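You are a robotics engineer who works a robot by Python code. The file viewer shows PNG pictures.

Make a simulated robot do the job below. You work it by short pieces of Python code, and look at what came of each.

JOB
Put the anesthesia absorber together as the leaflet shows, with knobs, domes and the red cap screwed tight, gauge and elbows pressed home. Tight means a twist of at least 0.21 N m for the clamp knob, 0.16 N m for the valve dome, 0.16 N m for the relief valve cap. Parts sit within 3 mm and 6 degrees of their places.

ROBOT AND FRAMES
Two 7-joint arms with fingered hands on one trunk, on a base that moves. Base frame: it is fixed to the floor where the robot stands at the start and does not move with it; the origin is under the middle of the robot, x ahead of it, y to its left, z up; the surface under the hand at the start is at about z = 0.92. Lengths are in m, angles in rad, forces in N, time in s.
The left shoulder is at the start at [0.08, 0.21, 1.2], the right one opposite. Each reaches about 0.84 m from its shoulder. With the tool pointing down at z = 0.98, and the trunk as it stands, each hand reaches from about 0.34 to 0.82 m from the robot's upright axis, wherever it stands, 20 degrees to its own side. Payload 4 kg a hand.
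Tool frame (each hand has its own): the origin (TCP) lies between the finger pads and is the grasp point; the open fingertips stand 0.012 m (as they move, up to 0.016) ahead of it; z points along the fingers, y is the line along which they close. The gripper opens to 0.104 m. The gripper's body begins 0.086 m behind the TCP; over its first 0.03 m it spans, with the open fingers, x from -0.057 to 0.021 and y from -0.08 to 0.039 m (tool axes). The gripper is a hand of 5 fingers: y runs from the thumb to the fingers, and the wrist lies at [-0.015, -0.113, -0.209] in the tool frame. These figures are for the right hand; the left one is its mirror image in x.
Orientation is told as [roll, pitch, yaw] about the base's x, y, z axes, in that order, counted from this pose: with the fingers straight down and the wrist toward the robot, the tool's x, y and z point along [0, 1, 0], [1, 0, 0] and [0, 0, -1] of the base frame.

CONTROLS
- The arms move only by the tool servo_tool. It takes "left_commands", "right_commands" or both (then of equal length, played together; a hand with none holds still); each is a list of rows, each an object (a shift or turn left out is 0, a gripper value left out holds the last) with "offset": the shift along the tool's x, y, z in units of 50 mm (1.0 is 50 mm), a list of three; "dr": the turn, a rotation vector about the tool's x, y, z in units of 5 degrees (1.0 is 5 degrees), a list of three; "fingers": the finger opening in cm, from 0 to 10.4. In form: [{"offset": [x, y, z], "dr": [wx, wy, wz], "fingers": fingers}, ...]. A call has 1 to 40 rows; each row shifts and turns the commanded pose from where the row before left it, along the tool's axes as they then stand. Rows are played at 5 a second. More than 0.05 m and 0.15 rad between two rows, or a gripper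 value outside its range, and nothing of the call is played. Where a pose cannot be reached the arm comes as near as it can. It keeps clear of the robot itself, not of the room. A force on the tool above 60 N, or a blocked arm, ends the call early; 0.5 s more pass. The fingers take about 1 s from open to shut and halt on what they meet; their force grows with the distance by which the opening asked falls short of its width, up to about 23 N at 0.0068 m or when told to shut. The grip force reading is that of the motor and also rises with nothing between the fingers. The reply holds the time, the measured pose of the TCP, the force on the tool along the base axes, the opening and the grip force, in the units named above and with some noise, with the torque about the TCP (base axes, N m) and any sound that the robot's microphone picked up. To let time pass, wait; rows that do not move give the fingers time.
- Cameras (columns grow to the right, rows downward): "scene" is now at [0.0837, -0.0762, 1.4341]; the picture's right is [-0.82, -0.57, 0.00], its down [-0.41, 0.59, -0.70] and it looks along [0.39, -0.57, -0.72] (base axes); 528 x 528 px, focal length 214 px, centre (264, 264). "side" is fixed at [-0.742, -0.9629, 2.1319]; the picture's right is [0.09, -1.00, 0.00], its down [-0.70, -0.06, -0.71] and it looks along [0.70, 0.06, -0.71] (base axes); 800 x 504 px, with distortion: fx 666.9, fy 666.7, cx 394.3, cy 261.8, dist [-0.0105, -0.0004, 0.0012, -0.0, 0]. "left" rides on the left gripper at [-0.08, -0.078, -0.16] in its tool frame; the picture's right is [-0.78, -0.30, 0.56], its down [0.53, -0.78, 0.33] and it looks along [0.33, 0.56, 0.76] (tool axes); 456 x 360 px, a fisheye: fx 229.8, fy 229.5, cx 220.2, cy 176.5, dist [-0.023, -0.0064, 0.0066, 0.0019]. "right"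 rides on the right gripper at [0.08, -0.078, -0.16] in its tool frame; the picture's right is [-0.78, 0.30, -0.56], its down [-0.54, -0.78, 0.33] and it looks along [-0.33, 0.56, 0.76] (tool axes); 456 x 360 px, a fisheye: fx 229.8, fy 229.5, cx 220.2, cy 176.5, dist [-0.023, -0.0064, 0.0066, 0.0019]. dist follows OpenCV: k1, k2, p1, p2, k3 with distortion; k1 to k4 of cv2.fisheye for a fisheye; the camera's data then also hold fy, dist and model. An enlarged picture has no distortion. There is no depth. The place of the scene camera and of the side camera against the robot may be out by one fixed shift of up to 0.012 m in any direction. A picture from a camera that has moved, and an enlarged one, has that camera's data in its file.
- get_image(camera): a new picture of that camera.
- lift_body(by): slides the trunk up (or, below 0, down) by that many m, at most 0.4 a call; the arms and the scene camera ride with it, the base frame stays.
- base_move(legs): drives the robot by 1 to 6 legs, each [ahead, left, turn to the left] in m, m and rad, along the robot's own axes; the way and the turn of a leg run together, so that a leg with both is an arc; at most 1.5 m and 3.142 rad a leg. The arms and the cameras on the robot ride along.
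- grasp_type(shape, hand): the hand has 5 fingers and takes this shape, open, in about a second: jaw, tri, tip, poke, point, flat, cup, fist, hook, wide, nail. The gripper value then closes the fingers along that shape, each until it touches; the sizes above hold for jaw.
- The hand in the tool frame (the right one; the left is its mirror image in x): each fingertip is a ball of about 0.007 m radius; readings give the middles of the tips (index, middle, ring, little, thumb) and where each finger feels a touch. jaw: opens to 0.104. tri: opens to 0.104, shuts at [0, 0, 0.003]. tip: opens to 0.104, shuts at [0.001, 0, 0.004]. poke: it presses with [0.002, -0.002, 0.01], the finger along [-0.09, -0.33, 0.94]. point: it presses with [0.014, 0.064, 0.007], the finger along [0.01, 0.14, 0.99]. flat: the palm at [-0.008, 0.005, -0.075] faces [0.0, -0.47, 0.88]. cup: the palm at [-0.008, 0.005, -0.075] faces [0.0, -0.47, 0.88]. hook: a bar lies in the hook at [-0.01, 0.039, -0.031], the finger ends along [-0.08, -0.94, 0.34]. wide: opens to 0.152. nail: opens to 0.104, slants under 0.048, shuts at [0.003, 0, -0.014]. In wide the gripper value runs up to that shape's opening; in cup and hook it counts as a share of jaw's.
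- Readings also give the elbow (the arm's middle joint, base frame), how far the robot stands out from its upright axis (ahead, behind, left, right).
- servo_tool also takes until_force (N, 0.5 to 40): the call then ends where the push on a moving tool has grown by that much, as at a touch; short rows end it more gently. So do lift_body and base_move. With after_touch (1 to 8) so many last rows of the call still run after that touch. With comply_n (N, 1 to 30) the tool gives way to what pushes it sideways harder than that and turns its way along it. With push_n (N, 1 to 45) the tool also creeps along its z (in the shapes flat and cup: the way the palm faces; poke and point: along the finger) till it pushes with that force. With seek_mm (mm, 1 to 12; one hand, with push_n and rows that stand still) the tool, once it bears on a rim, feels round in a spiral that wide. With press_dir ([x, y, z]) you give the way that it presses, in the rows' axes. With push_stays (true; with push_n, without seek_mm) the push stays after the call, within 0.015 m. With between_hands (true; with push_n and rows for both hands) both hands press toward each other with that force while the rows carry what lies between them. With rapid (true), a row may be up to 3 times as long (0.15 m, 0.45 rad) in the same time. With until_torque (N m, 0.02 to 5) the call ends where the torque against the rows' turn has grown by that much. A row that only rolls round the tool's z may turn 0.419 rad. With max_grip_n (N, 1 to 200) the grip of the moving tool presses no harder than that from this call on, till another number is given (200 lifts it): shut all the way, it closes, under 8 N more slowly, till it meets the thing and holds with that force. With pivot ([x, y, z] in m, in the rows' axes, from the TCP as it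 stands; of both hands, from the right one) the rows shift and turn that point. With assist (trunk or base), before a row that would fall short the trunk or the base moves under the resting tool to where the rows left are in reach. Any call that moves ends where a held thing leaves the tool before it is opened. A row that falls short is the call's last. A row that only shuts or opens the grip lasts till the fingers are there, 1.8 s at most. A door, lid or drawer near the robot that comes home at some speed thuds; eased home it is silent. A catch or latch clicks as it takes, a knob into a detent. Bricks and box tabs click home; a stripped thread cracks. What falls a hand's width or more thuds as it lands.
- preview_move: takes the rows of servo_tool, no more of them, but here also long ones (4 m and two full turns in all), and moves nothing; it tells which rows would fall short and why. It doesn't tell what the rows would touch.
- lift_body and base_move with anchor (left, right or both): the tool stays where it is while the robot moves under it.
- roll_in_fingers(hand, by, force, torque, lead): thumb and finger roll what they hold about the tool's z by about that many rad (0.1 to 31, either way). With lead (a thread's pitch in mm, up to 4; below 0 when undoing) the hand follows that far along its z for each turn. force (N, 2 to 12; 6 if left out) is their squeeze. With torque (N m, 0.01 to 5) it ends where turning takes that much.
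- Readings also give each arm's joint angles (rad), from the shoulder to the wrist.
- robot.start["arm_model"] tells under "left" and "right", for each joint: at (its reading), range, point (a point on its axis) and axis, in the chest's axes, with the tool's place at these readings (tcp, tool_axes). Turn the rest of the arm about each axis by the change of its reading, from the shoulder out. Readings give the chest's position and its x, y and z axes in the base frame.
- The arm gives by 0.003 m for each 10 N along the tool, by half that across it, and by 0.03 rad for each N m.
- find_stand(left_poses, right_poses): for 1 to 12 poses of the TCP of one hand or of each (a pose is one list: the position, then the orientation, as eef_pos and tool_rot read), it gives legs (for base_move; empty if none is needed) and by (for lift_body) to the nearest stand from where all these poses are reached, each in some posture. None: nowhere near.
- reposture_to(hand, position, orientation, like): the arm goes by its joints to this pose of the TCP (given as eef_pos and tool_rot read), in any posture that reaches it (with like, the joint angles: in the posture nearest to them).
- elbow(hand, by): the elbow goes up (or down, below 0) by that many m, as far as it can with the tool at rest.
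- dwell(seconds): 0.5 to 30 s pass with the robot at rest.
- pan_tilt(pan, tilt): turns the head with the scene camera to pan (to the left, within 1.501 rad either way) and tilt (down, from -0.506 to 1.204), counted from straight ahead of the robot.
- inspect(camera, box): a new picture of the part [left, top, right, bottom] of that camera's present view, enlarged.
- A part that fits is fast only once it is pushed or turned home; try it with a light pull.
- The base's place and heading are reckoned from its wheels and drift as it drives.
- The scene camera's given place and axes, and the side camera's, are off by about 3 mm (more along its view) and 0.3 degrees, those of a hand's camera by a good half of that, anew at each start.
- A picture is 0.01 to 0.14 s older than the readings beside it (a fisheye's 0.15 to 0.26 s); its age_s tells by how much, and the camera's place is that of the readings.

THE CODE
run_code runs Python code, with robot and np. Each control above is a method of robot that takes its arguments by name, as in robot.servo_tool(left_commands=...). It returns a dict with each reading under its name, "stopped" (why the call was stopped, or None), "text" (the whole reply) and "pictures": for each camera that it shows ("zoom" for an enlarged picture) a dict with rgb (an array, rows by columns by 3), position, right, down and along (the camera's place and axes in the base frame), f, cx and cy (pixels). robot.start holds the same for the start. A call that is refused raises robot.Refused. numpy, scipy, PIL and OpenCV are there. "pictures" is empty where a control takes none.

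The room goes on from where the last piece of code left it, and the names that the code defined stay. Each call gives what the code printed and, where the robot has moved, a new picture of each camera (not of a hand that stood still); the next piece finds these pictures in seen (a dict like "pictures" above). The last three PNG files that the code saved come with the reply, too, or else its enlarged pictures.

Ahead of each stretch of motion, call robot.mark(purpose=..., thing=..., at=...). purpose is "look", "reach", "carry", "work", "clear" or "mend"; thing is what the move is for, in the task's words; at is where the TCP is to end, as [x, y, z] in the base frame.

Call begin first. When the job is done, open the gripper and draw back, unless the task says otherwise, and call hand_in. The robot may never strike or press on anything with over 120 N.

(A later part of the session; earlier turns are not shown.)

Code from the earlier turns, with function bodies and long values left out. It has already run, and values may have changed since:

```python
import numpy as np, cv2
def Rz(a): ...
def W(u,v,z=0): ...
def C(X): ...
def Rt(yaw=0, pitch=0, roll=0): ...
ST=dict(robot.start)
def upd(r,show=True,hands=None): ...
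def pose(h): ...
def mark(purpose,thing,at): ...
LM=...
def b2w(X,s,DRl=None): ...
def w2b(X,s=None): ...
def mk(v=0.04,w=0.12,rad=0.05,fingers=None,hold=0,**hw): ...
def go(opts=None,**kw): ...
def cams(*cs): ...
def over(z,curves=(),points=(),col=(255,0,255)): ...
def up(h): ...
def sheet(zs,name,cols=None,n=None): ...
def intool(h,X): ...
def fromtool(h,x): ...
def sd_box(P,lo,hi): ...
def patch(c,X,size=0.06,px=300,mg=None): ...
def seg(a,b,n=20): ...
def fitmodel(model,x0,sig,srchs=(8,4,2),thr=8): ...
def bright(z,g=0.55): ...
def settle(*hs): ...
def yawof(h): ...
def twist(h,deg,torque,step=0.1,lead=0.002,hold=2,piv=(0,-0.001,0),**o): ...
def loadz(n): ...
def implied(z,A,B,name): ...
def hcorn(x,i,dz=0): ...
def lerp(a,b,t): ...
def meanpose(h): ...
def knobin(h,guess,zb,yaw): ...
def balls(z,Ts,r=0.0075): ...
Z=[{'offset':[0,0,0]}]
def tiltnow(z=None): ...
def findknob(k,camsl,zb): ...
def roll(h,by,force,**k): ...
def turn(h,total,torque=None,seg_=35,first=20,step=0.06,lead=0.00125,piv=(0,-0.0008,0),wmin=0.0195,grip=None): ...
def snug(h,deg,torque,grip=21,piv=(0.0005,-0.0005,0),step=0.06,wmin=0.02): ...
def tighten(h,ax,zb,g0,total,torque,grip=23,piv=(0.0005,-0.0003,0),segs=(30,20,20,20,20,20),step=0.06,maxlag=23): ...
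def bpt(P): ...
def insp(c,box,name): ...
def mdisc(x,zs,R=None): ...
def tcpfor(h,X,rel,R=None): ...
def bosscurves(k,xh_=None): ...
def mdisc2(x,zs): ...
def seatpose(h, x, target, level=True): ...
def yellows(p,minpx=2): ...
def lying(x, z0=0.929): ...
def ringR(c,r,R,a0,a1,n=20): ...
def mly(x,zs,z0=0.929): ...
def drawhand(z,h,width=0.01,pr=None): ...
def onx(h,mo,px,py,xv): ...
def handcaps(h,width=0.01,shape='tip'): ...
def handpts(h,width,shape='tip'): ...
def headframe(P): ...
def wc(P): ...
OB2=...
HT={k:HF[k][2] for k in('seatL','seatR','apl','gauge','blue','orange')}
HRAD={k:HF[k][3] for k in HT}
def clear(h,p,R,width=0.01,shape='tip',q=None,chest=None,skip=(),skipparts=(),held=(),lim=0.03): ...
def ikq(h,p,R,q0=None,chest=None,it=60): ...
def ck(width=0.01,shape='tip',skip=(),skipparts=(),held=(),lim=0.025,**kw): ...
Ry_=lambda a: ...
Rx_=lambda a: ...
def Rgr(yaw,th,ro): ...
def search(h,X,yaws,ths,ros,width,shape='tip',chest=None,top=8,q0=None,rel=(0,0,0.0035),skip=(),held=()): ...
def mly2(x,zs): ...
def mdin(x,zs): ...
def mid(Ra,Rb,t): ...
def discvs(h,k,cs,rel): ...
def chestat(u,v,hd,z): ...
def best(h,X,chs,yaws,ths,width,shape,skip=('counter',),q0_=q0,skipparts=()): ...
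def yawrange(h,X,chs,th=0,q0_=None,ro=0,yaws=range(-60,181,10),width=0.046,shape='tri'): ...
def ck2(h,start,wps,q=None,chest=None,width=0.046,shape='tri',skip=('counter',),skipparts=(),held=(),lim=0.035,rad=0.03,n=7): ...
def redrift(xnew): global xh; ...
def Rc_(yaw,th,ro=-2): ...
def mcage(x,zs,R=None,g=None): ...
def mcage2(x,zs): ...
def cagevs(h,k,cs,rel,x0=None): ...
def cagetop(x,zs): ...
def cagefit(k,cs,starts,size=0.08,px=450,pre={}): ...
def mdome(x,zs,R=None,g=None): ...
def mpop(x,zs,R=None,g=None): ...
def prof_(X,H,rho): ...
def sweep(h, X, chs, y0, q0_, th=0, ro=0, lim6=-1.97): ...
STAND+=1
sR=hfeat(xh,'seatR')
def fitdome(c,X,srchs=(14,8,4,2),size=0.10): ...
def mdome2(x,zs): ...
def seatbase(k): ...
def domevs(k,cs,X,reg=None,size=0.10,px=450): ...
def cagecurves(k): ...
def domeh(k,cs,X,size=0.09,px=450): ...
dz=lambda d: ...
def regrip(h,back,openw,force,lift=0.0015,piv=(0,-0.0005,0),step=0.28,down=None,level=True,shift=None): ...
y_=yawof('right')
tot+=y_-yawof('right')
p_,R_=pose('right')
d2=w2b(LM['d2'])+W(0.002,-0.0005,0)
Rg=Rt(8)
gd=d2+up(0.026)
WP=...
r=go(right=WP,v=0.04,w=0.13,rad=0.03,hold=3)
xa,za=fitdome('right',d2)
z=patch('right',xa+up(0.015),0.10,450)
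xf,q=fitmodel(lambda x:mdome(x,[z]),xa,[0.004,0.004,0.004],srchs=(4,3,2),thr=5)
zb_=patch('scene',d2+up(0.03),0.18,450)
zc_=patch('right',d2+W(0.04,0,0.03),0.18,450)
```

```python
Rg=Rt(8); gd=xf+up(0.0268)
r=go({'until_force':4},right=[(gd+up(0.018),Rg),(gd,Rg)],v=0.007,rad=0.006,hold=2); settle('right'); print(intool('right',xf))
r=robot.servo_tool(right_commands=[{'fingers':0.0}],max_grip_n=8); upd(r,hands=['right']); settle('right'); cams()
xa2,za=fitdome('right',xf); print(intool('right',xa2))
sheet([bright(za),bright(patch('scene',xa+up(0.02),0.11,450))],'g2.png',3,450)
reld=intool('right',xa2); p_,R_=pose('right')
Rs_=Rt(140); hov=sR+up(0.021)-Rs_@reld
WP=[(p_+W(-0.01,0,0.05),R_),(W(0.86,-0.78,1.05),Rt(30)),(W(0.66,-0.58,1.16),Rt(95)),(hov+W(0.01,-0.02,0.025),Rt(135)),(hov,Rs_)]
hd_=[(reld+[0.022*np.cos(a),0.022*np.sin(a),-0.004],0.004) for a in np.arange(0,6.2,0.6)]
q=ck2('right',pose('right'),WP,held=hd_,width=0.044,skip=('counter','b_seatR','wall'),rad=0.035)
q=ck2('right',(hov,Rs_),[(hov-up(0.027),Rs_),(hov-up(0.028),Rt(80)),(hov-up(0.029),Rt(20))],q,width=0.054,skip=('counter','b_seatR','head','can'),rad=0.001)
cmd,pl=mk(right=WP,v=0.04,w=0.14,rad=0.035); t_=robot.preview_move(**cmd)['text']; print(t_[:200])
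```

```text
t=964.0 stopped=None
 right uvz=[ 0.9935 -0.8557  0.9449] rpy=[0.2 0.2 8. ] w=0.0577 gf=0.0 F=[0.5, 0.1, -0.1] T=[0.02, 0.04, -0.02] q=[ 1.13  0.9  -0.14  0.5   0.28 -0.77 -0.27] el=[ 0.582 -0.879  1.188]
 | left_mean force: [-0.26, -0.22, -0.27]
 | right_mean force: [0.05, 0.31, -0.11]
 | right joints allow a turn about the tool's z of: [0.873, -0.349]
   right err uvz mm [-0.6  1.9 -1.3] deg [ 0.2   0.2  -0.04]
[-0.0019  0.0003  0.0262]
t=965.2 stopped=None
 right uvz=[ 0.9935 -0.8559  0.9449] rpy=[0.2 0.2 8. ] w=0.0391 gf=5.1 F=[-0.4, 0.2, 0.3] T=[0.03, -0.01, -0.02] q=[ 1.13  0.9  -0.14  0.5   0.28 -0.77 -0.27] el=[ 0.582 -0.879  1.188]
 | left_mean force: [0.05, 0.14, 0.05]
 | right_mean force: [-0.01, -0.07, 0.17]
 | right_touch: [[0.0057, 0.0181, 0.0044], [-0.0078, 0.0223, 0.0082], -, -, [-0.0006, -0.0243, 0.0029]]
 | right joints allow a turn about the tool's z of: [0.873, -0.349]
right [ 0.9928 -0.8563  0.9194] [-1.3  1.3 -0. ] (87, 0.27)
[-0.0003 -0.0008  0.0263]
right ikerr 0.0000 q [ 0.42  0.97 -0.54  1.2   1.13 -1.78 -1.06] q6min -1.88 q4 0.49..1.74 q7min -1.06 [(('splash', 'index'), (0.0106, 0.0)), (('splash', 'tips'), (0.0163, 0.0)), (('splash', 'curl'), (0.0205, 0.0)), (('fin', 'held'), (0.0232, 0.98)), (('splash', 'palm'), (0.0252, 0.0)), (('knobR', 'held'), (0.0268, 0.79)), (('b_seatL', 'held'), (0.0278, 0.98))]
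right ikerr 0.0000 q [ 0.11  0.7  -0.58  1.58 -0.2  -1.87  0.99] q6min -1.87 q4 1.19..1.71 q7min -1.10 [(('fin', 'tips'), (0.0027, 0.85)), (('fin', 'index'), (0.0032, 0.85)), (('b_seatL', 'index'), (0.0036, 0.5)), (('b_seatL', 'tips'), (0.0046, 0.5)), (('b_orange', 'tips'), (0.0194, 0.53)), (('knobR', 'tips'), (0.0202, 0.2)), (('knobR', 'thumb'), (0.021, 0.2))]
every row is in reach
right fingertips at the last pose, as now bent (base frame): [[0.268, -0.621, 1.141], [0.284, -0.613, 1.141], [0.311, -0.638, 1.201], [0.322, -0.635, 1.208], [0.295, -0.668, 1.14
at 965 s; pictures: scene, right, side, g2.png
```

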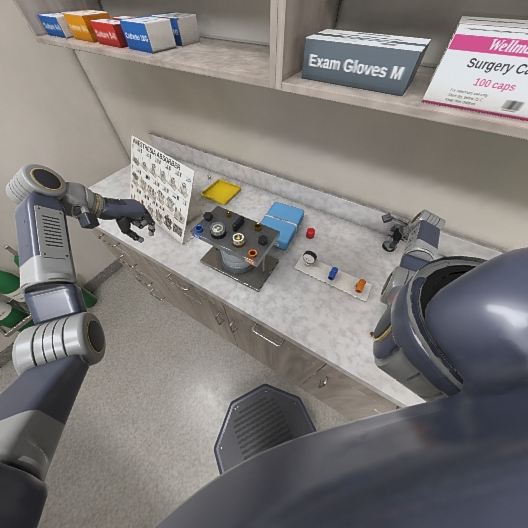

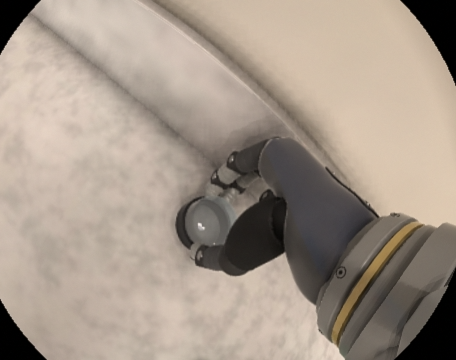

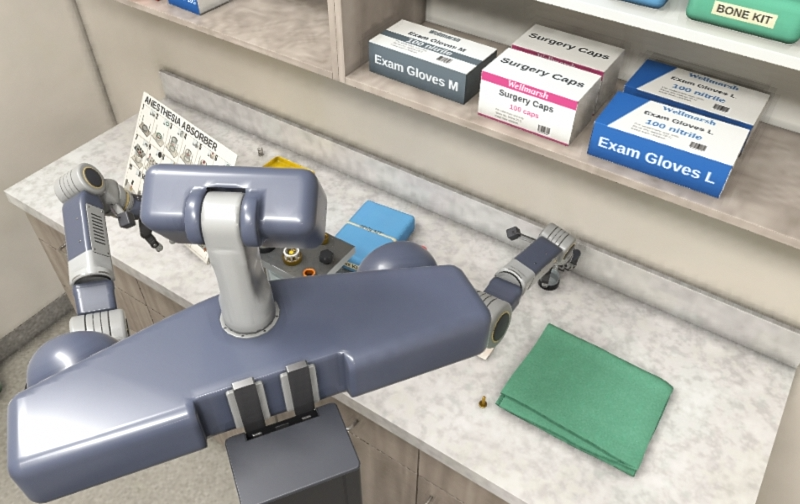

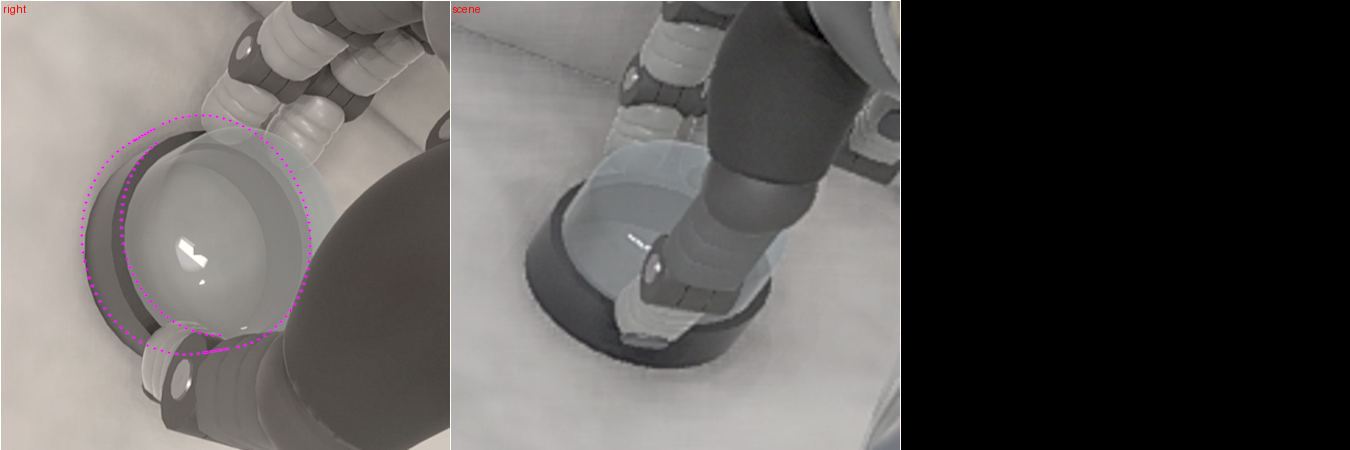

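```python
reld=np.array([-0.0003,-0.002,0.0263])
Rs_=Rt(150); hov=sR+up(0.0225)-Rs_@reld+W(0.002,0.001,0)
WP=[(p_+W(-0.01,0,0.05),R_),(W(0.86,-0.78,1.05),Rt(30)),(W(0.66,-0.58,1.16),Rt(95)),(hov+W(0.01,-0.02,0.022),Rt(140)),(hov,Rs_)]
cmd,pl=mk(right=WP,v=0.04,w=0.14,rad=0.035); t_=robot.preview_move(**cmd)['text']; print(t_[:100])
if 'every row is in reach' in t_:
    mark('carry','clear dome',hov)
    r=go(right=WP,v=0.04,w=0.14,rad=0.035,hold=3); settle('right'); cams()
    xd=domevs('seatR',('left','right','scene'),fromtool('right',reld))
```

```text
every row is in reach
right fingertips at the last pose, as now bent (base frame): [[0.267, -0.624, 
t=971.2 stopped=None
 right uvz=[ 0.5627 -0.4174  1.1469] rpy=[ -0.2  -0.1 149.9] w=0.0362 gf=7.6 F=[0.1, -0.2, 0.1] T=[-0.04, -0.01, 0.04] q=[ 0.4   1.02 -0.56  1.1   1.19 -1.83 -1.22] el=[ 0.572 -0.713  1.219]
 | left_mean force: [0.05, -0.42, -0.15]
 | right_mean force: [-0.04, -0.03, -0.14]
 | right_touch: [[0.0071, 0.0184, 0.0042], [-0.0055, 0.0227, 0.0082], -, -, [-0.0003, -0.0223, 0.0022]]
 | right joints allow a turn about the tool's z of: [2.443, -1.047]
   right err uvz mm [-0.9  0.3 -1.9] deg [ 0.21  0.01 -0.11]
  shift left [-6.1  5.7] (62, 0.26)
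  shift right [1.1 5.3] (55, 0.33)
  shift scene [ 2.3 -3.9] (61, 0.25)
dome-seat uvz mm [ 1.3  2.9 19.4] tilt [ 0.3 -1.8] (247, 0.31) in tool [-0.0015 -0.0006  0.0279]
at 971 s; pictures: scene, right, side, g2.png
```

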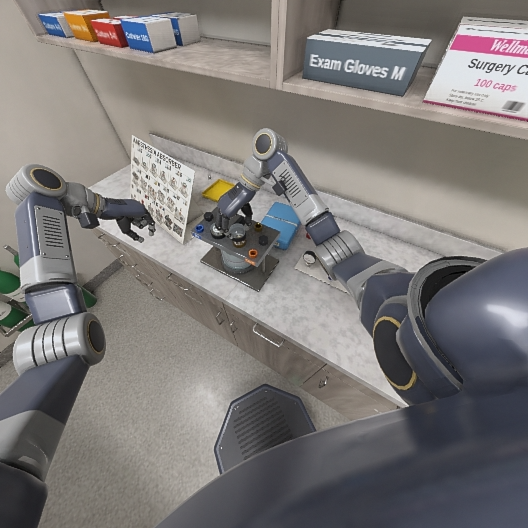

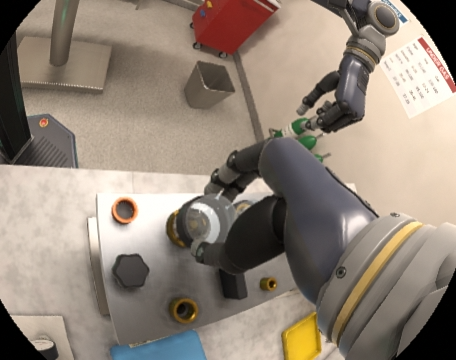

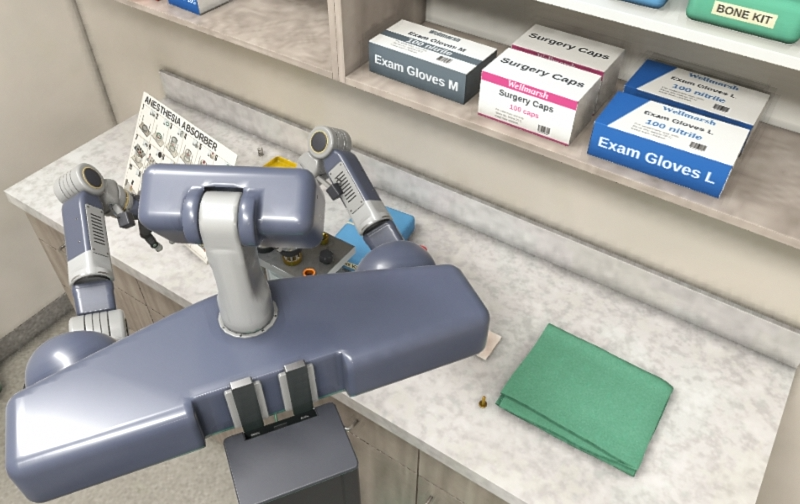

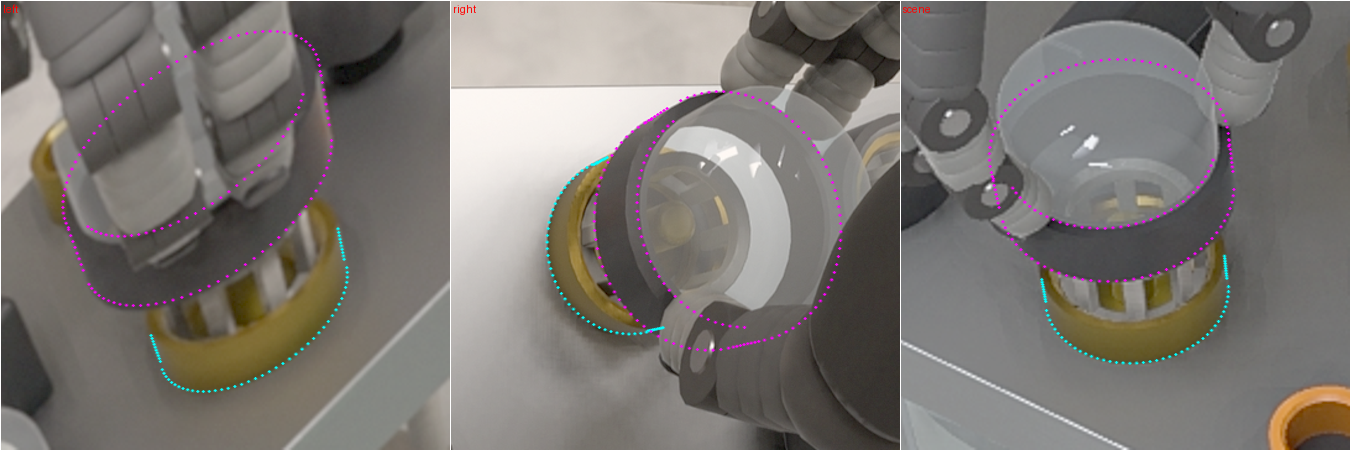

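```python
p1,R1=seatpose('right',xd,sR+up(0.016),level=False); p2=p1-up(0.013); rel_=intool('right',xd[:3])
r=go(right=[(p1,R1),(p2,R1)],v=0.004,rad=0.002,hold=3); settle('right'); cams()
xd=domevs('seatR',('left','right','scene'),fromtool('right',rel_))
```

```text
t=973.3 stopped=None
 right uvz=[ 0.5622 -0.421   1.1289] rpy=[ -0.2   0.  149.9] w=0.0362 gf=7.8 F=[-0.5, -0.4, 0.0] T=[0.02, 0.01, 0.01] q=[ 0.41  0.98 -0.57  1.11  1.17 -1.81 -1.24] el=[ 0.565 -0.72   1.208]
 | left_mean force: [0.04, -0.01, -0.19]
 | right_mean force: [0.35, 0.19, -0.31]
 | right_touch: [[0.0068, 0.0187, 0.0041], [-0.0058, 0.0225, 0.0077], -, -, [0.0003, -0.0224, 0.0027]]
 | right joints allow a turn about the tool's z of: [4.538, -1.222]
   right err uvz mm [ 0.  -0.5 -1.9] deg [-0.06 -0.1  -0.  ]
  shift left [-5.9  6.1] (47, 0.22)
  shift right [6.4 2.9] (25, 0.6)
  shift scene [ 2.7 -3.7] (38, 0.24)
dome-seat uvz mm [ 0.3 -0.5  1.4] tilt [-1.1  0.3] (283, 0.24) in tool [-0.0012 -0.0006  0.0294]
at 973 s; pictures: scene, right, side, g2.png
```

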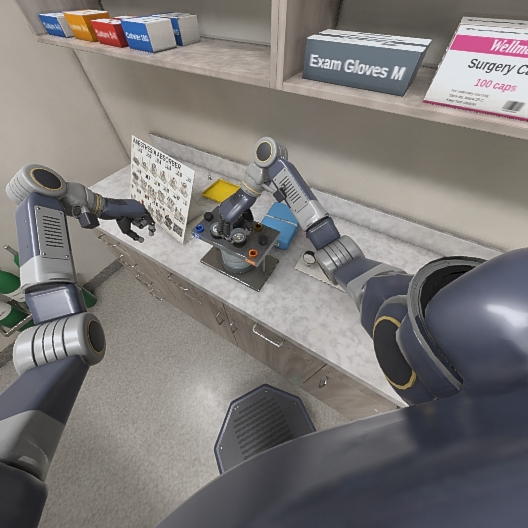

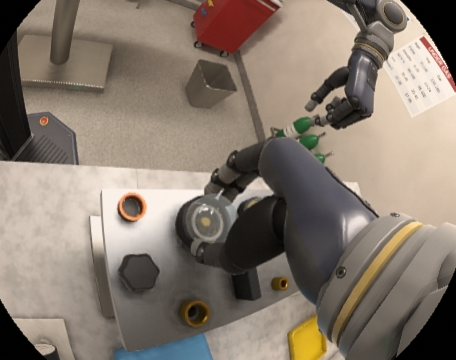

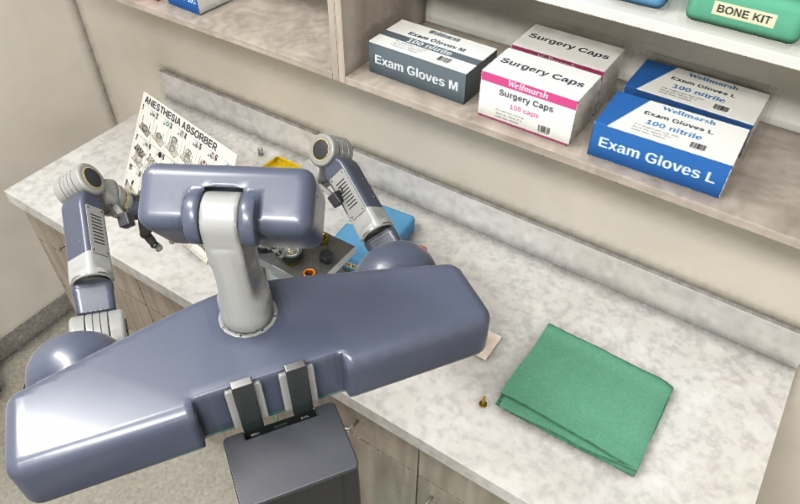

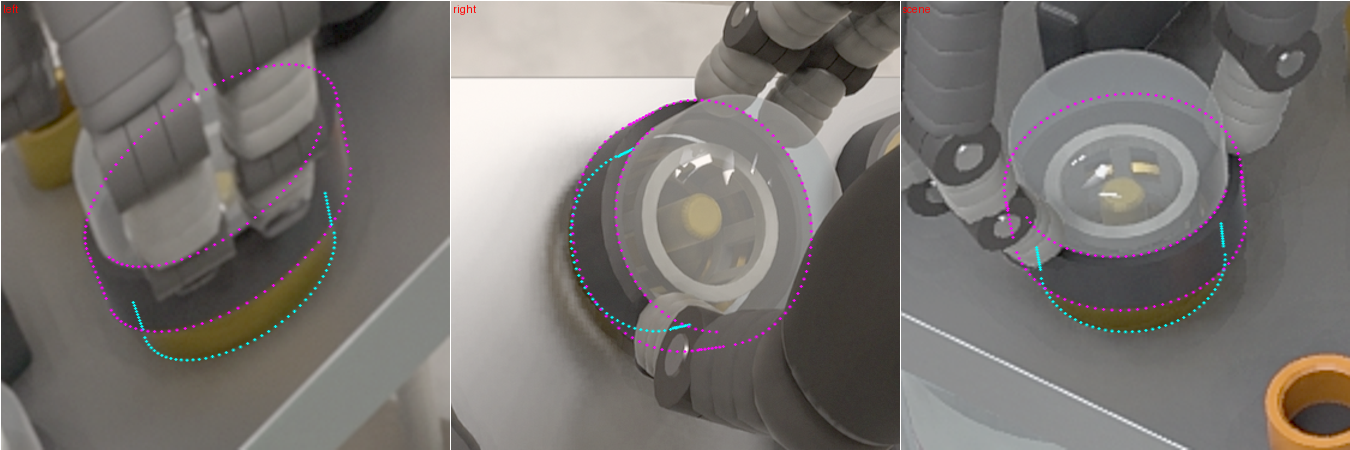

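```python
p_,R_=pose('right'); dz=lambda d:[float(a) for a in R_.T@up(d)/0.05]; z0_=p_[2]
mark('carry','clear dome',p_-up(0.008))
r=robot.servo_tool(right_commands=[{'offset':dz(-0.0011)}]*11+Z*2,until_force=3); upd(r,hands=['right']); 
r=robot.servo_tool(right_commands=[{'offset':dz(-0.0006),'fingers':0.0}]*2+Z*2,max_grip_n=10); upd(r,hands=['right']); settle('right'); cams()
print('sank',(z0_-pose('right')[0][2])*1000)
xd=domeh('seatR',('left','right','scene'),sR-up(0.006))
```

```text
t=975.7 stopped=stopped in row 9 (right hand): the force on the tool changed by as much as was asked; the commanded pose now lies on the row's line, as far along as the tool got
 right uvz=[ 0.5617 -0.4211  1.1239] rpy=[ -0.1  -0.1 149.9] w=0.0362 gf=8.0 F=[-1.3, -1.0, 0.2] T=[0.04, -0.02, 0.01] q=[ 0.41  0.97 -0.57  1.1   1.16 -1.8  -1.26] el=[ 0.564 -0.721  1.207]
 | right_touch: [[0.0069, 0.0201, 0.004], [-0.0062, 0.0232, 0.0093], -, -, [-0.0003, -0.0229, 0.003]]
 | right joints allow a turn about the tool's z of: [4.538, -1.571]
t=976.6 stopped=None
 right uvz=[ 0.5613 -0.4213  1.1234] rpy=[ -0.2  -0.2 149.9] w=0.0384 gf=9.9 F=[-2.7, -0.3, 1.3] T=[0.06, 0.03, 0.06] q=[ 0.41  0.97 -0.57  1.1   1.16 -1.8  -1.26] el=[ 0.564 -0.722  1.205]
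 | left_mean force: [0.05, -0.27, -0.2]
 | right_mean force: [-1.85, -0.3, 0.37]
 | right_touch: [[0.0068, 0.0199, 0.0049], [-0.007, 0.0245, 0.0084], -, -, [0.0011, -0.0232, 0.0022]]
 | right joints allow a turn about the tool's z of: [4.538, -1.571]
sank 7.0652814347771375
  shift left [-4.8  0.1] (73, 0.32)
  shift right [0.2 1.6] (96, 0.78)
  shift scene [ 3. -7.] (127, 0.23)
dome-seat uvz mm [ 0.5  0.2 -6.9] tilt [-0.7 -0.3] (316, 0.21) in tool [-0.0013 -0.0025  0.0307]
at 977 s; pictures: scene, right, side, g2.png
```

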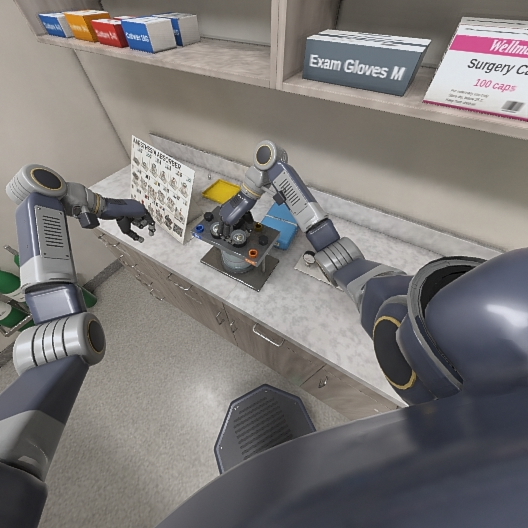

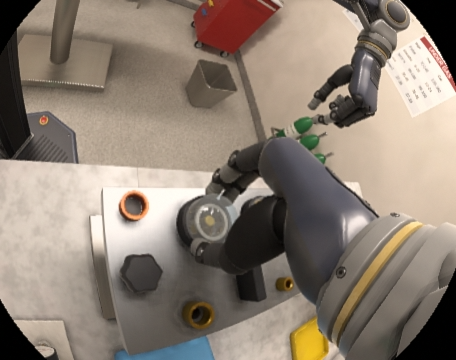

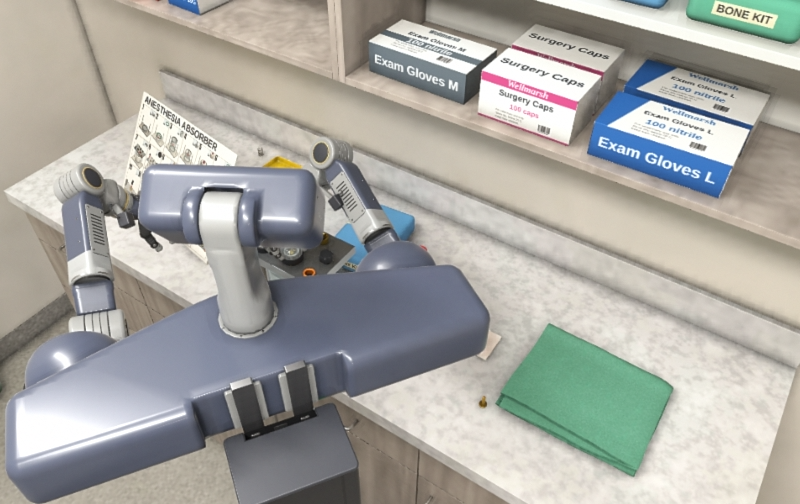

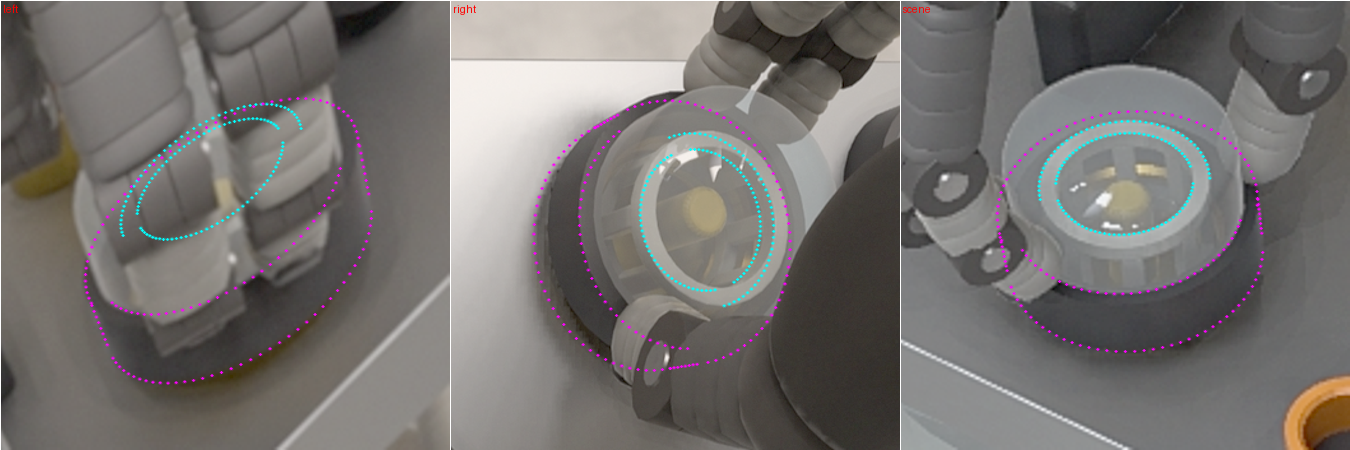

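```python
def screw(h,n,yhi,ylo,openw,force,pitch,state,torque=0.1,step=0.15,lift=0.004,piv=(0,-0.0005,0),first=False):
    for i in range(n):
        if not(first and i==0):
            p=np.array(ST[h+'_eef_pos']); want=state['p0']-up(pitch*state['tot']/360)
            r=regrip(h,yhi-yawof(h),openw,force,lift=lift,down=lift+float(np.clip(0.6*(p[2]-want[2]),-0.001,0.002)),piv=piv)
            if r['stopped']: return r
        y_=yawof(h); r=twist(h,y_-ylo,torque,step=step,lead=pitch,hold=1,piv=piv); state['tot']+=y_-yawof(h)
        if r['stopped'] or np.linalg.norm(ST[h+'_wrist_force'])>9: break
    print('total',state['tot']); return r
stD={'p0':np.array(ST['right_eef_pos']),'tot':0}
mark('work','clear dome',pose('right')[0])
r=screw('right',4,156,46,5.25,9,0.002,stD,first=True); settle('right'); cams()
sheet([bright(patch(c,sR+up(0.005),0.12,450)) for c in('left','right','scene')],'g2.png',3,450);
```

```text
t=979.6 stopped=None
 right uvz=[ 0.5611 -0.417   1.123 ] rpy=[-0.5 -0.3 46. ] w=0.038 gf=10.2 F=[1.8, 4.9, 0.1] T=[0.04, -0.09, 0.03] q=[ 0.26  0.63 -0.6   1.72  0.   -1.68  0.56] el=[ 0.491 -0.746  1.139]
 | right_touch: [[0.0069, 0.0205, 0.0041], [-0.006, 0.0249, 0.0091], -, -, [0.0007, -0.022, 0.0034]]
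 | right joints allow a turn about the tool's z of: [2.618, -3.491]
  turned 103.9
t=982.9 stopped=None
 right uvz=[ 0.5615 -0.4203  1.1204] rpy=[  0.5  -0.3 156. ] w=0.0414 gf=8.9 F=[-0.4, 0.5, -0.5] T=[0.02, 0.01, 0.03] q=[ 0.38  1.01 -0.58  1.03  1.19 -1.84 -1.36] el=[ 0.565 -0.714  1.217]
 | right_touch: [[0.0065, 0.0216, 0.0039], [-0.0062, 0.0228, 0.0084], -, -, [0.0011, -0.0242, 0.0031]]
 | right joints allow a turn about the tool's z of: [4.538, -1.571]
t=985.9 stopped=None
 right uvz=[ 0.5625 -0.4197  1.1211] rpy=[ 0.9 -0.9 46.1] w=0.0378 gf=9.0 F=[2.5, 4.8, 0.2] T=[-0.01, 0.03, 0.05] q=[ 0.27  0.61 -0.59  1.74  0.01 -1.66  0.56] el=[ 0.487 -0.751  1.132]
 | right_touch: [[0.0072, 0.022, 0.0039], [-0.0059, 0.0255, 0.009], -, -, [0.0007, -0.0216, 0.0027]]
 | right joints allow a turn about the tool's z of: [2.793, -3.491]
  turned 109.9
t=989.1 stopped=None
 right uvz=[ 0.5614 -0.4207  1.1223] rpy=[  0.4   0.3 156.2] w=0.0421 gf=8.5 F=[-0.1, 1.1, -0.1] T=[-0.01, -0.01, 0.02] q=[ 0.38  1.01 -0.58  1.03  1.19 -1.84 -1.36] el=[ 0.563 -0.713  1.22 ]
 | right_touch: [-, [-0.0068, 0.0201, 0.004], -, -, [-0.0009, -0.0237, 0.0031]]
 | right joints allow a turn about the tool's z of: [2.618, -1.047]
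t=992.1 stopped=None
 right uvz=[ 0.5608 -0.4189  1.1219] rpy=[ 0.6  0.1 45.6] w=0.0364 gf=8.8 F=[2.1, 4.3, 0.0] T=[0.02, -0.02, 0.07] q=[ 0.28  0.64 -0.62  1.72  0.04 -1.68  0.58] el=[ 0.495 -0.746  1.139]
 | right_touch: [[0.008, 0.0196, 0.0036], [-0.0071, 0.0221, 0.004], -, -, [0.0, -0.0223, 0.0041]]
 | right joints allow a turn about the tool's z of: [2.793, -3.491]
  turned 110.6
t=995.5 stopped=None
 right uvz=[ 0.5616 -0.4214  1.1228] rpy=[  0.5   0.1 156.2] w=0.0397 gf=5.1 F=[0.2, -0.2, -0.1] T=[0.0, 0.0, 0.03] q=[ 0.38  1.01 -0.58  1.03  1.19 -1.84 -1.36] el=[ 0.566 -0.711  1.219]
 | right_touch: [[0.0052, 0.0194, 0.0043], [-0.0082, 0.0193, 0.0043], -, -, [-0.0004, -0.0241, 0.0031]]
 | right joints allow a turn about the tool's z of: [2.618, -1.047]
t=998.7 stopped=None
 right uvz=[ 0.562  -0.4188  1.1222] rpy=[ 1.1 -0.7 45.9] w=0.0372 gf=9.4 F=[1.9, 4.2, -0.1] T=[-0.02, 0.0, 0.03] q=[ 0.29  0.62 -0.62  1.73  0.03 -1.66  0.58] el=[ 0.488 -0.75   1.14 ]
 | right_touch: [[0.007, 0.0195, 0.0032], [-0.0087, 0.0222, 0.0033], -, -, [0.0013, -0.0224, 0.0032]]
 | right joints allow a turn about the tool's z of: [2.793, -3.491]
  turned 110.3
total 434.7030791657555
at 999 s; pictures: scene, right, side, g2.png
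```

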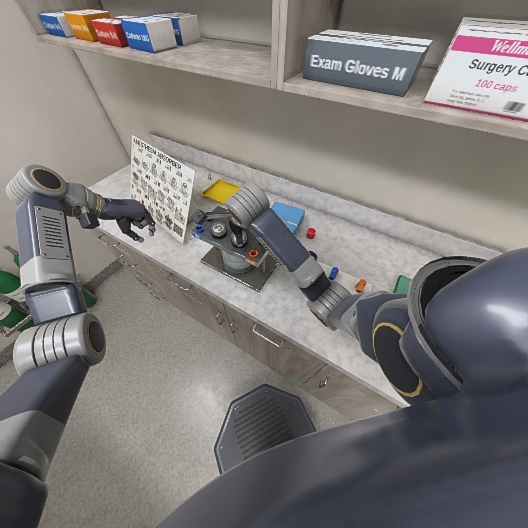

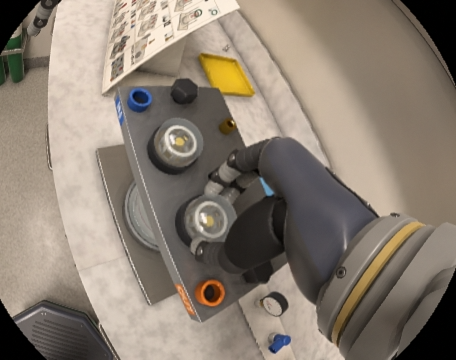

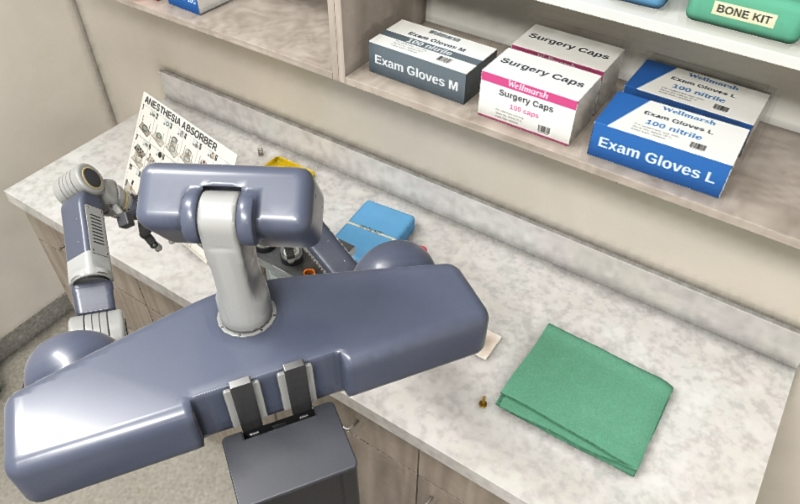

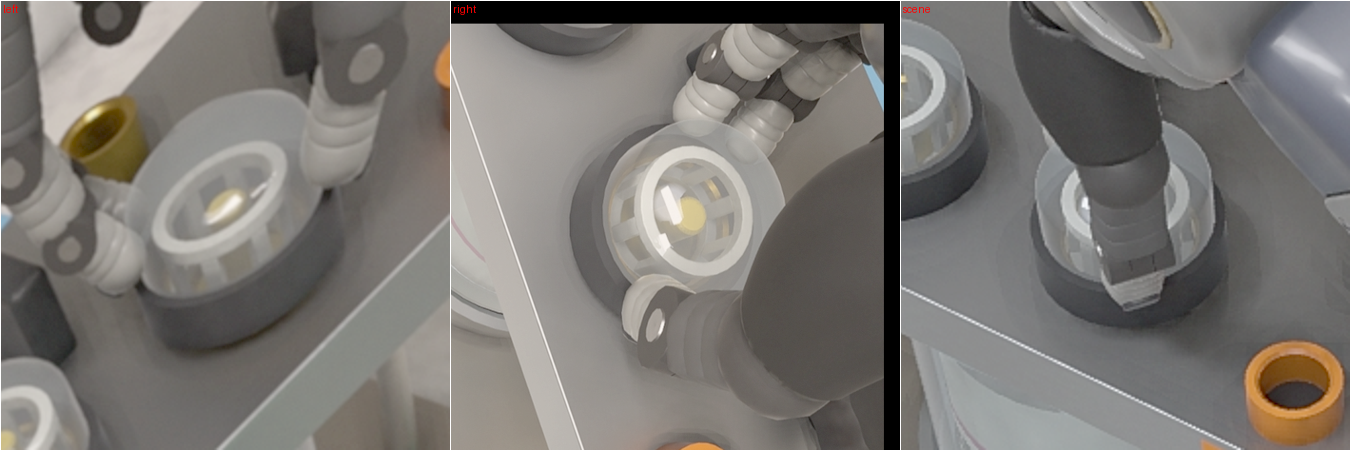

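```python
r=screw('right',5,156,46,5.25,9,0.002,stD,piv=(0,-0.0012,0)); settle('right'); cams()
sheet([bright(patch(c,sR+up(0.005),0.12,450)) for c in('left','right','scene')],'g2.png',3,450);
```

```text
t=1002.1 stopped=None
 right uvz=[ 0.5603 -0.4206  1.1215] rpy=[  0.7   0.2 156.1] w=0.0394 gf=6.3 F=[-0.7, 0.1, -0.3] T=[-0.02, 0.05, 0.05] q=[ 0.39  1.01 -0.6   1.03  1.2  -1.84 -1.35] el=[ 0.567 -0.712  1.218]
 | right_touch: [[0.005, 0.0186, 0.0045], [-0.0084, 0.0199, 0.0043], -, -, [-0.0008, -0.0249, 0.0028]]
 | right joints allow a turn about the tool's z of: [2.618, -1.047]
t=1005.1 stopped=None
 right uvz=[ 0.562  -0.4182  1.1213] rpy=[ 1.  0. 46.] w=0.0347 gf=8.5 F=[1.8, 4.6, 0.7] T=[0.04, -0.1, 0.07] q=[ 0.3   0.63 -0.63  1.72  0.04 -1.67  0.58] el=[ 0.493 -0.75   1.14 ]
 | right_touch: [[0.0074, 0.021, 0.0041], [-0.0083, 0.0221, 0.0049], -, -, [0.0003, -0.0223, 0.0036]]
 | right joints allow a turn about the tool's z of: [2.793, -3.491]
  turned 110.1
t=1008.5 stopped=None
 right uvz=[ 0.5597 -0.4216  1.1207] rpy=[  0.2   0.  155.8] w=0.0417 gf=7.2 F=[-1.6, 1.2, -0.2] T=[0.0, 0.02, 0.05] q=[ 0.4   1.01 -0.63  1.04  1.22 -1.82 -1.35] el=[ 0.569 -0.717  1.219]
 | right_touch: [[0.0088, 0.0182, 0.0043], -, -, -, -]
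 | right joints allow a turn about the tool's z of: [2.618, -1.571]
t=1011.5 stopped=None
 right uvz=[ 0.5618 -0.4178  1.1217] rpy=[ 0.3 -0.3 45.8] w=0.037 gf=8.6 F=[2.1, 6.7, 0.1] T=[0.06, -0.04, 0.03] q=[ 0.3   0.64 -0.64  1.72  0.03 -1.67  0.58] el=[ 0.494 -0.75   1.14 ]
 | right_touch: [[0.0082, 0.0203, 0.004], [-0.0082, 0.0203, 0.0045], -, -, [-0.0009, -0.0223, 0.003]]
 | right joints allow a turn about the tool's z of: [2.793, -3.491]
  turned 110.0
t=1015.1 stopped=None
 right uvz=[ 0.561  -0.421   1.1195] rpy=[  0.3   0.1 156.4] w=0.0384 gf=6.5 F=[0.4, 0.8, -0.4] T=[0.01, 0.01, 0.0] q=[ 0.4   1.01 -0.62  1.03  1.22 -1.83 -1.36] el=[ 0.567 -0.718  1.219]
 | right_touch: [[0.0077, 0.019, 0.0042], [-0.0062, 0.022, 0.0065], -, -, [-0.0002, -0.0238, 0.0028]]
 | right joints allow a turn about the tool's z of: [2.618, -1.571]
t=1018.1 stopped=None
 right uvz=[ 0.562  -0.4183  1.1209] rpy=[ 0.7 -0.3 45.6] w=0.0349 gf=9.3 F=[2.4, 3.9, 0.3] T=[0.03, -0.02, 0.0] q=[ 0.31  0.64 -0.66  1.72  0.04 -1.67  0.6 ] el=[ 0.495 -0.75   1.142]
 | right_touch: [[0.0081, 0.021, 0.0032], [-0.0082, 0.022, 0.0051], -, -, [0.0005, -0.0222, 0.002]]
 | right joints allow a turn about the tool's z of: [2.793, -3.491]
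  turned 110.8
t=1021.5 stopped=None
 right uvz=[ 0.5591 -0.4224  1.1189] rpy=[  0.5   0.2 156.5] w=0.0415 gf=6.5 F=[-1.4, 0.6, 0.8] T=[0.02, -0.01, -0.01] q=[ 0.4   1.02 -0.64  1.03  1.23 -1.82 -1.36] el=[ 0.57  -0.717  1.222]
 | right_touch: [[0.0066, 0.0178, 0.0034], -, -, -, [-0.0003, -0.0253, 0.0038]]
 | right joints allow a turn about the tool's z of: [2.618, -1.571]
t=1024.5 stopped=None
 right uvz=[ 0.5623 -0.4187  1.1205] rpy=[ 0.6 -0.5 45.7] w=0.0325 gf=8.7 F=[2.1, 5.6, 0.1] T=[0.04, 0.01, 0.05] q=[ 0.3   0.63 -0.65  1.72  0.04 -1.66  0.59] el=[ 0.494 -0.749  1.14 ]
 | right_touch: [[0.0074, 0.0207, 0.0035], [-0.0067, 0.0222, 0.0055], -, -, [0.0016, -0.0215, 0.0036]]
 | right joints allow a turn about the tool's z of: [2.793, -3.491]
  turned 110.8
t=1028.1 stopped=None
 right uvz=[ 0.5593 -0.4217  1.1172] rpy=[  0.6  -0.3 156.2] w=0.0406 gf=8.6 F=[-0.8, -0.5, -0.4] T=[-0.02, -0.01, 0.03] q=[ 0.4   1.01 -0.62  1.03  1.22 -1.82 -1.36] el=[ 0.57  -0.719  1.22 ]
 | right_touch: [[0.0072, 0.0181, 0.0041], [-0.0077, 0.0201, 0.004], -, -, [-0.0024, -0.0253, 0.0026]]
 | right joints allow a turn about the tool's z of: [2.618, -1.047]
t=1031.1 stopped=None
 right uvz=[ 0.5616 -0.4187  1.1197] rpy=[ 0.9 -0.6 45.8] w=0.0327 gf=9.5 F=[2.7, 4.7, -0.5] T=[0.02, -0.02, 0.02] q=[ 0.31  0.63 -0.66  1.72  0.04 -1.66  0.6 ] el=[ 0.493 -0.756  1.141]
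 | right_touch: [[0.008, 0.0201, 0.0032], [-0.0058, 0.0224, 0.01], -, -, [0.0013, -0.0215, 0.0033]]
 | right joints allow a turn about the tool's z of: [2.793, -3.491]
  turned 110.4
total 986.86250633333
at 1031 s; pictures: scene, right, side, g2.png
```

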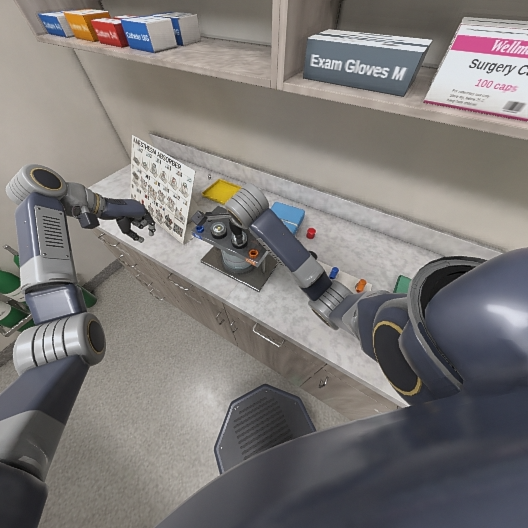

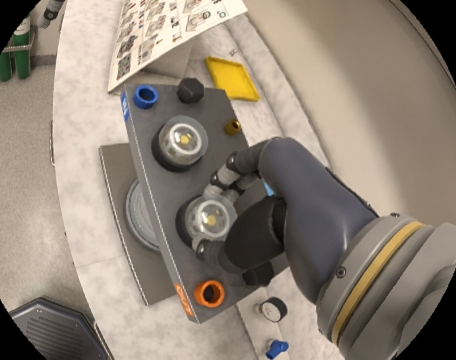

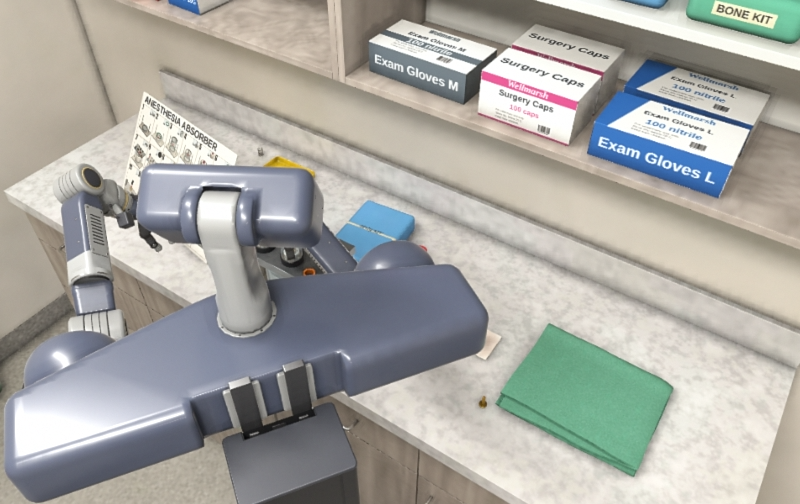

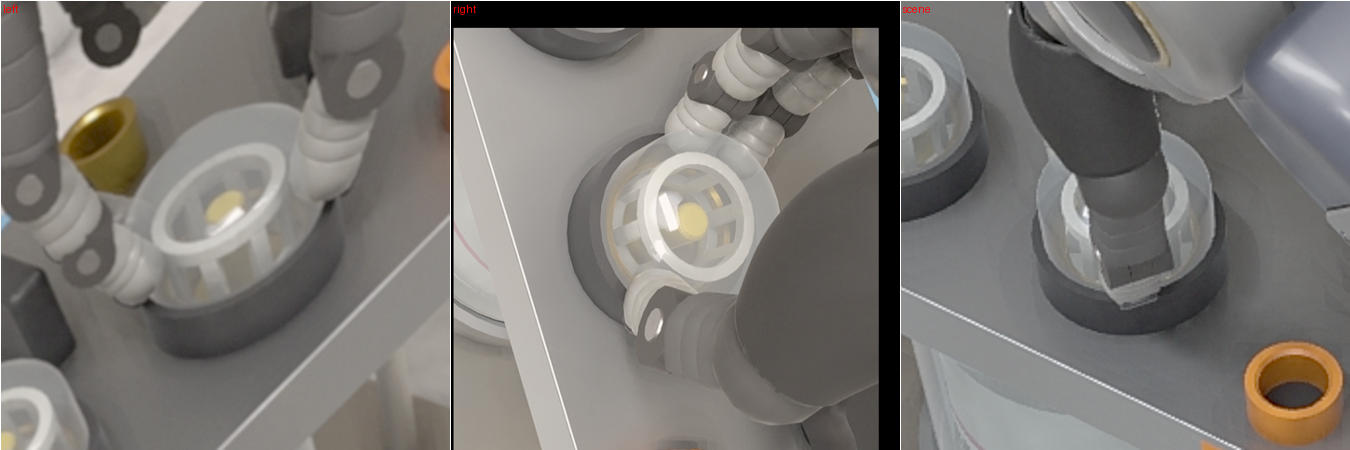

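```python
def twist2(h,deg,torque,step=0.06,lead=0.002,drift=(0,0,0),hold=2,piv=(0,-0.0005,0)):
    p,R=pose(h); n=int(np.ceil(np.radians(abs(deg))/step)); a=np.radians(deg)/n; rows=[]
    for i in range(n):
        Ri=Rz(-a*i)@R; dzv=Ri.T@up(-1.0)
        rows.append({'offset':[float(x) for x in (dzv*lead*a/2/np.pi+Ri.T@np.array(drift)/n)/0.05],'dr':[float(x) for x in dzv*a/np.radians(5)]})
    y0=yawof(h); r=robot.servo_tool(**{h+'_commands':rows+Z*hold},pivot=[float(x) for x in piv],until_torque=torque); upd(r,hands=[h]); print('  turned %.1f'%(y0-yawof(h))); return r
r=regrip('right',150-yawof('right'),5.3,14,lift=0.004,down=0.004,piv=(0,-0.0012,0),shift=W(0.0005,0.0005,0))
y_=yawof('right'); r=twist2('right',y_-46,0.21,step=0.06,drift=(0.001,0.0022,0)); stD['tot']+=y_-yawof('right'); print(stD['tot'])
```

```text
t=1034.5 stopped=None
 right uvz=[ 0.5621 -0.4204  1.1174] rpy=[  0.5   0.4 150.2] w=0.0399 gf=13.4 F=[0.9, -0.4, -0.1] T=[0.02, 0.02, 0.01] q=[ 0.43  0.98 -0.63  1.09  1.2  -1.78 -1.26] el=[ 0.568 -0.725  1.211]
 | right_touch: [[0.0048, 0.0197, 0.0033], [-0.0071, 0.0222, 0.004], -, -, [0.0001, -0.0233, 0.0026]]
 | right joints allow a turn about the tool's z of: [4.538, -1.222]
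t=1042.2 stopped=stopped in row 31 (right hand): the torque grew by the amount asked; the commanded pose is now the measured one
 right uvz=[ 0.5577 -0.416   1.1185] rpy=[ 0.8 -0.1 49.5] w=0.0303 gf=13.7 F=[-0.2, 4.1, 0.3] T=[-0.02, -0.05, 0.22] q=[ 0.33  0.64 -0.67  1.72  0.09 -1.64  0.55] el=[ 0.497 -0.749  1.141]
 | right_touch: [[0.0073, 0.019, 0.0063], [-0.007, 0.0226, 0.0103], -, -, [-0.0006, -0.0211, 0.0032]]
 | right joints allow a turn about the tool's z of: [0.873, -2.967]
  turned 100.7
1087.5884867173288
at 1042 s; pictures: scene, right, side
```

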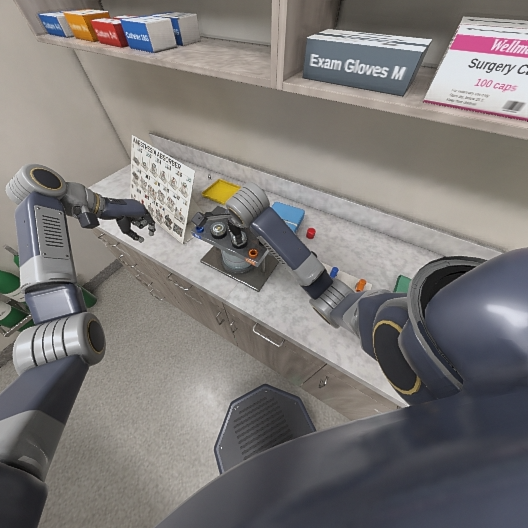

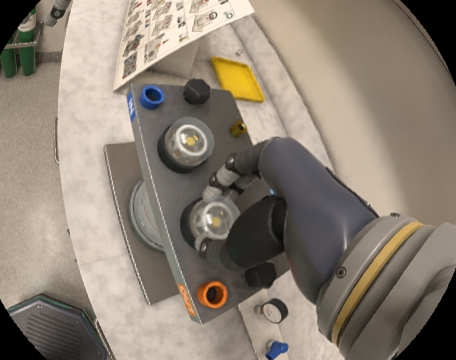

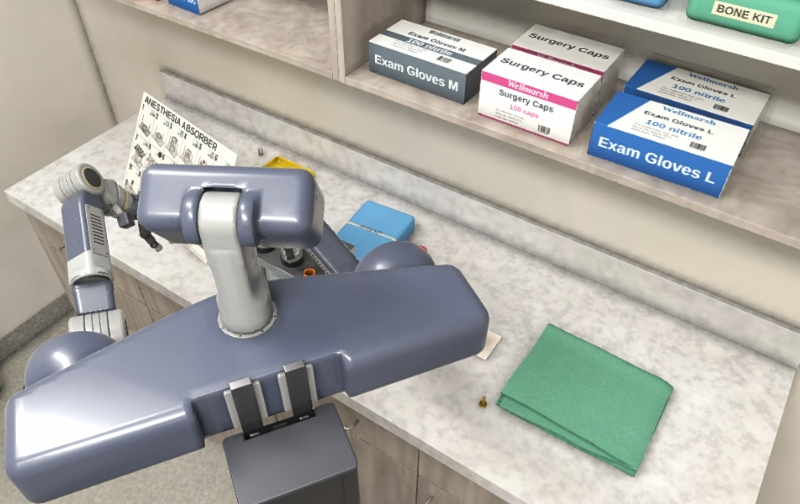

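```python
r=twist2('right',7,0.06,step=0.03,hold=2); print(ST['right_fingertips'])
```

```text
t=1043.4 stopped=stopped in row 3 (right hand): the torque grew by the amount asked; the commanded pose is now the measured one
 right uvz=[ 0.559  -0.4154  1.1173] rpy=[ 0.7 -0.3 47.5] w=0.03 gf=14.5 F=[0.2, 1.5, 0.0] T=[0.0, -0.01, 0.27] q=[ 0.31  0.64 -0.67  1.71  0.06 -1.65  0.58] el=[ 0.498 -0.753  1.139]
 | right_touch: [[0.0078, 0.0178, 0.0049], [-0.0089, 0.0231, 0.009], -, -, [-0.0013, -0.0207, 0.003]]
 | right joints allow a turn about the tool's z of: [2.793, -3.491]
  turned 2.0
[[0.0089, 0.0195, 0.0034], [-0.0089, 0.0244, 0.0045], [-0.0252, -0.0037, -0.065], [-0.0367, -0.005, -0.0705], [0.0, -0.0228, 0.0036]]
at 1043 s; pictures: scene, side
```

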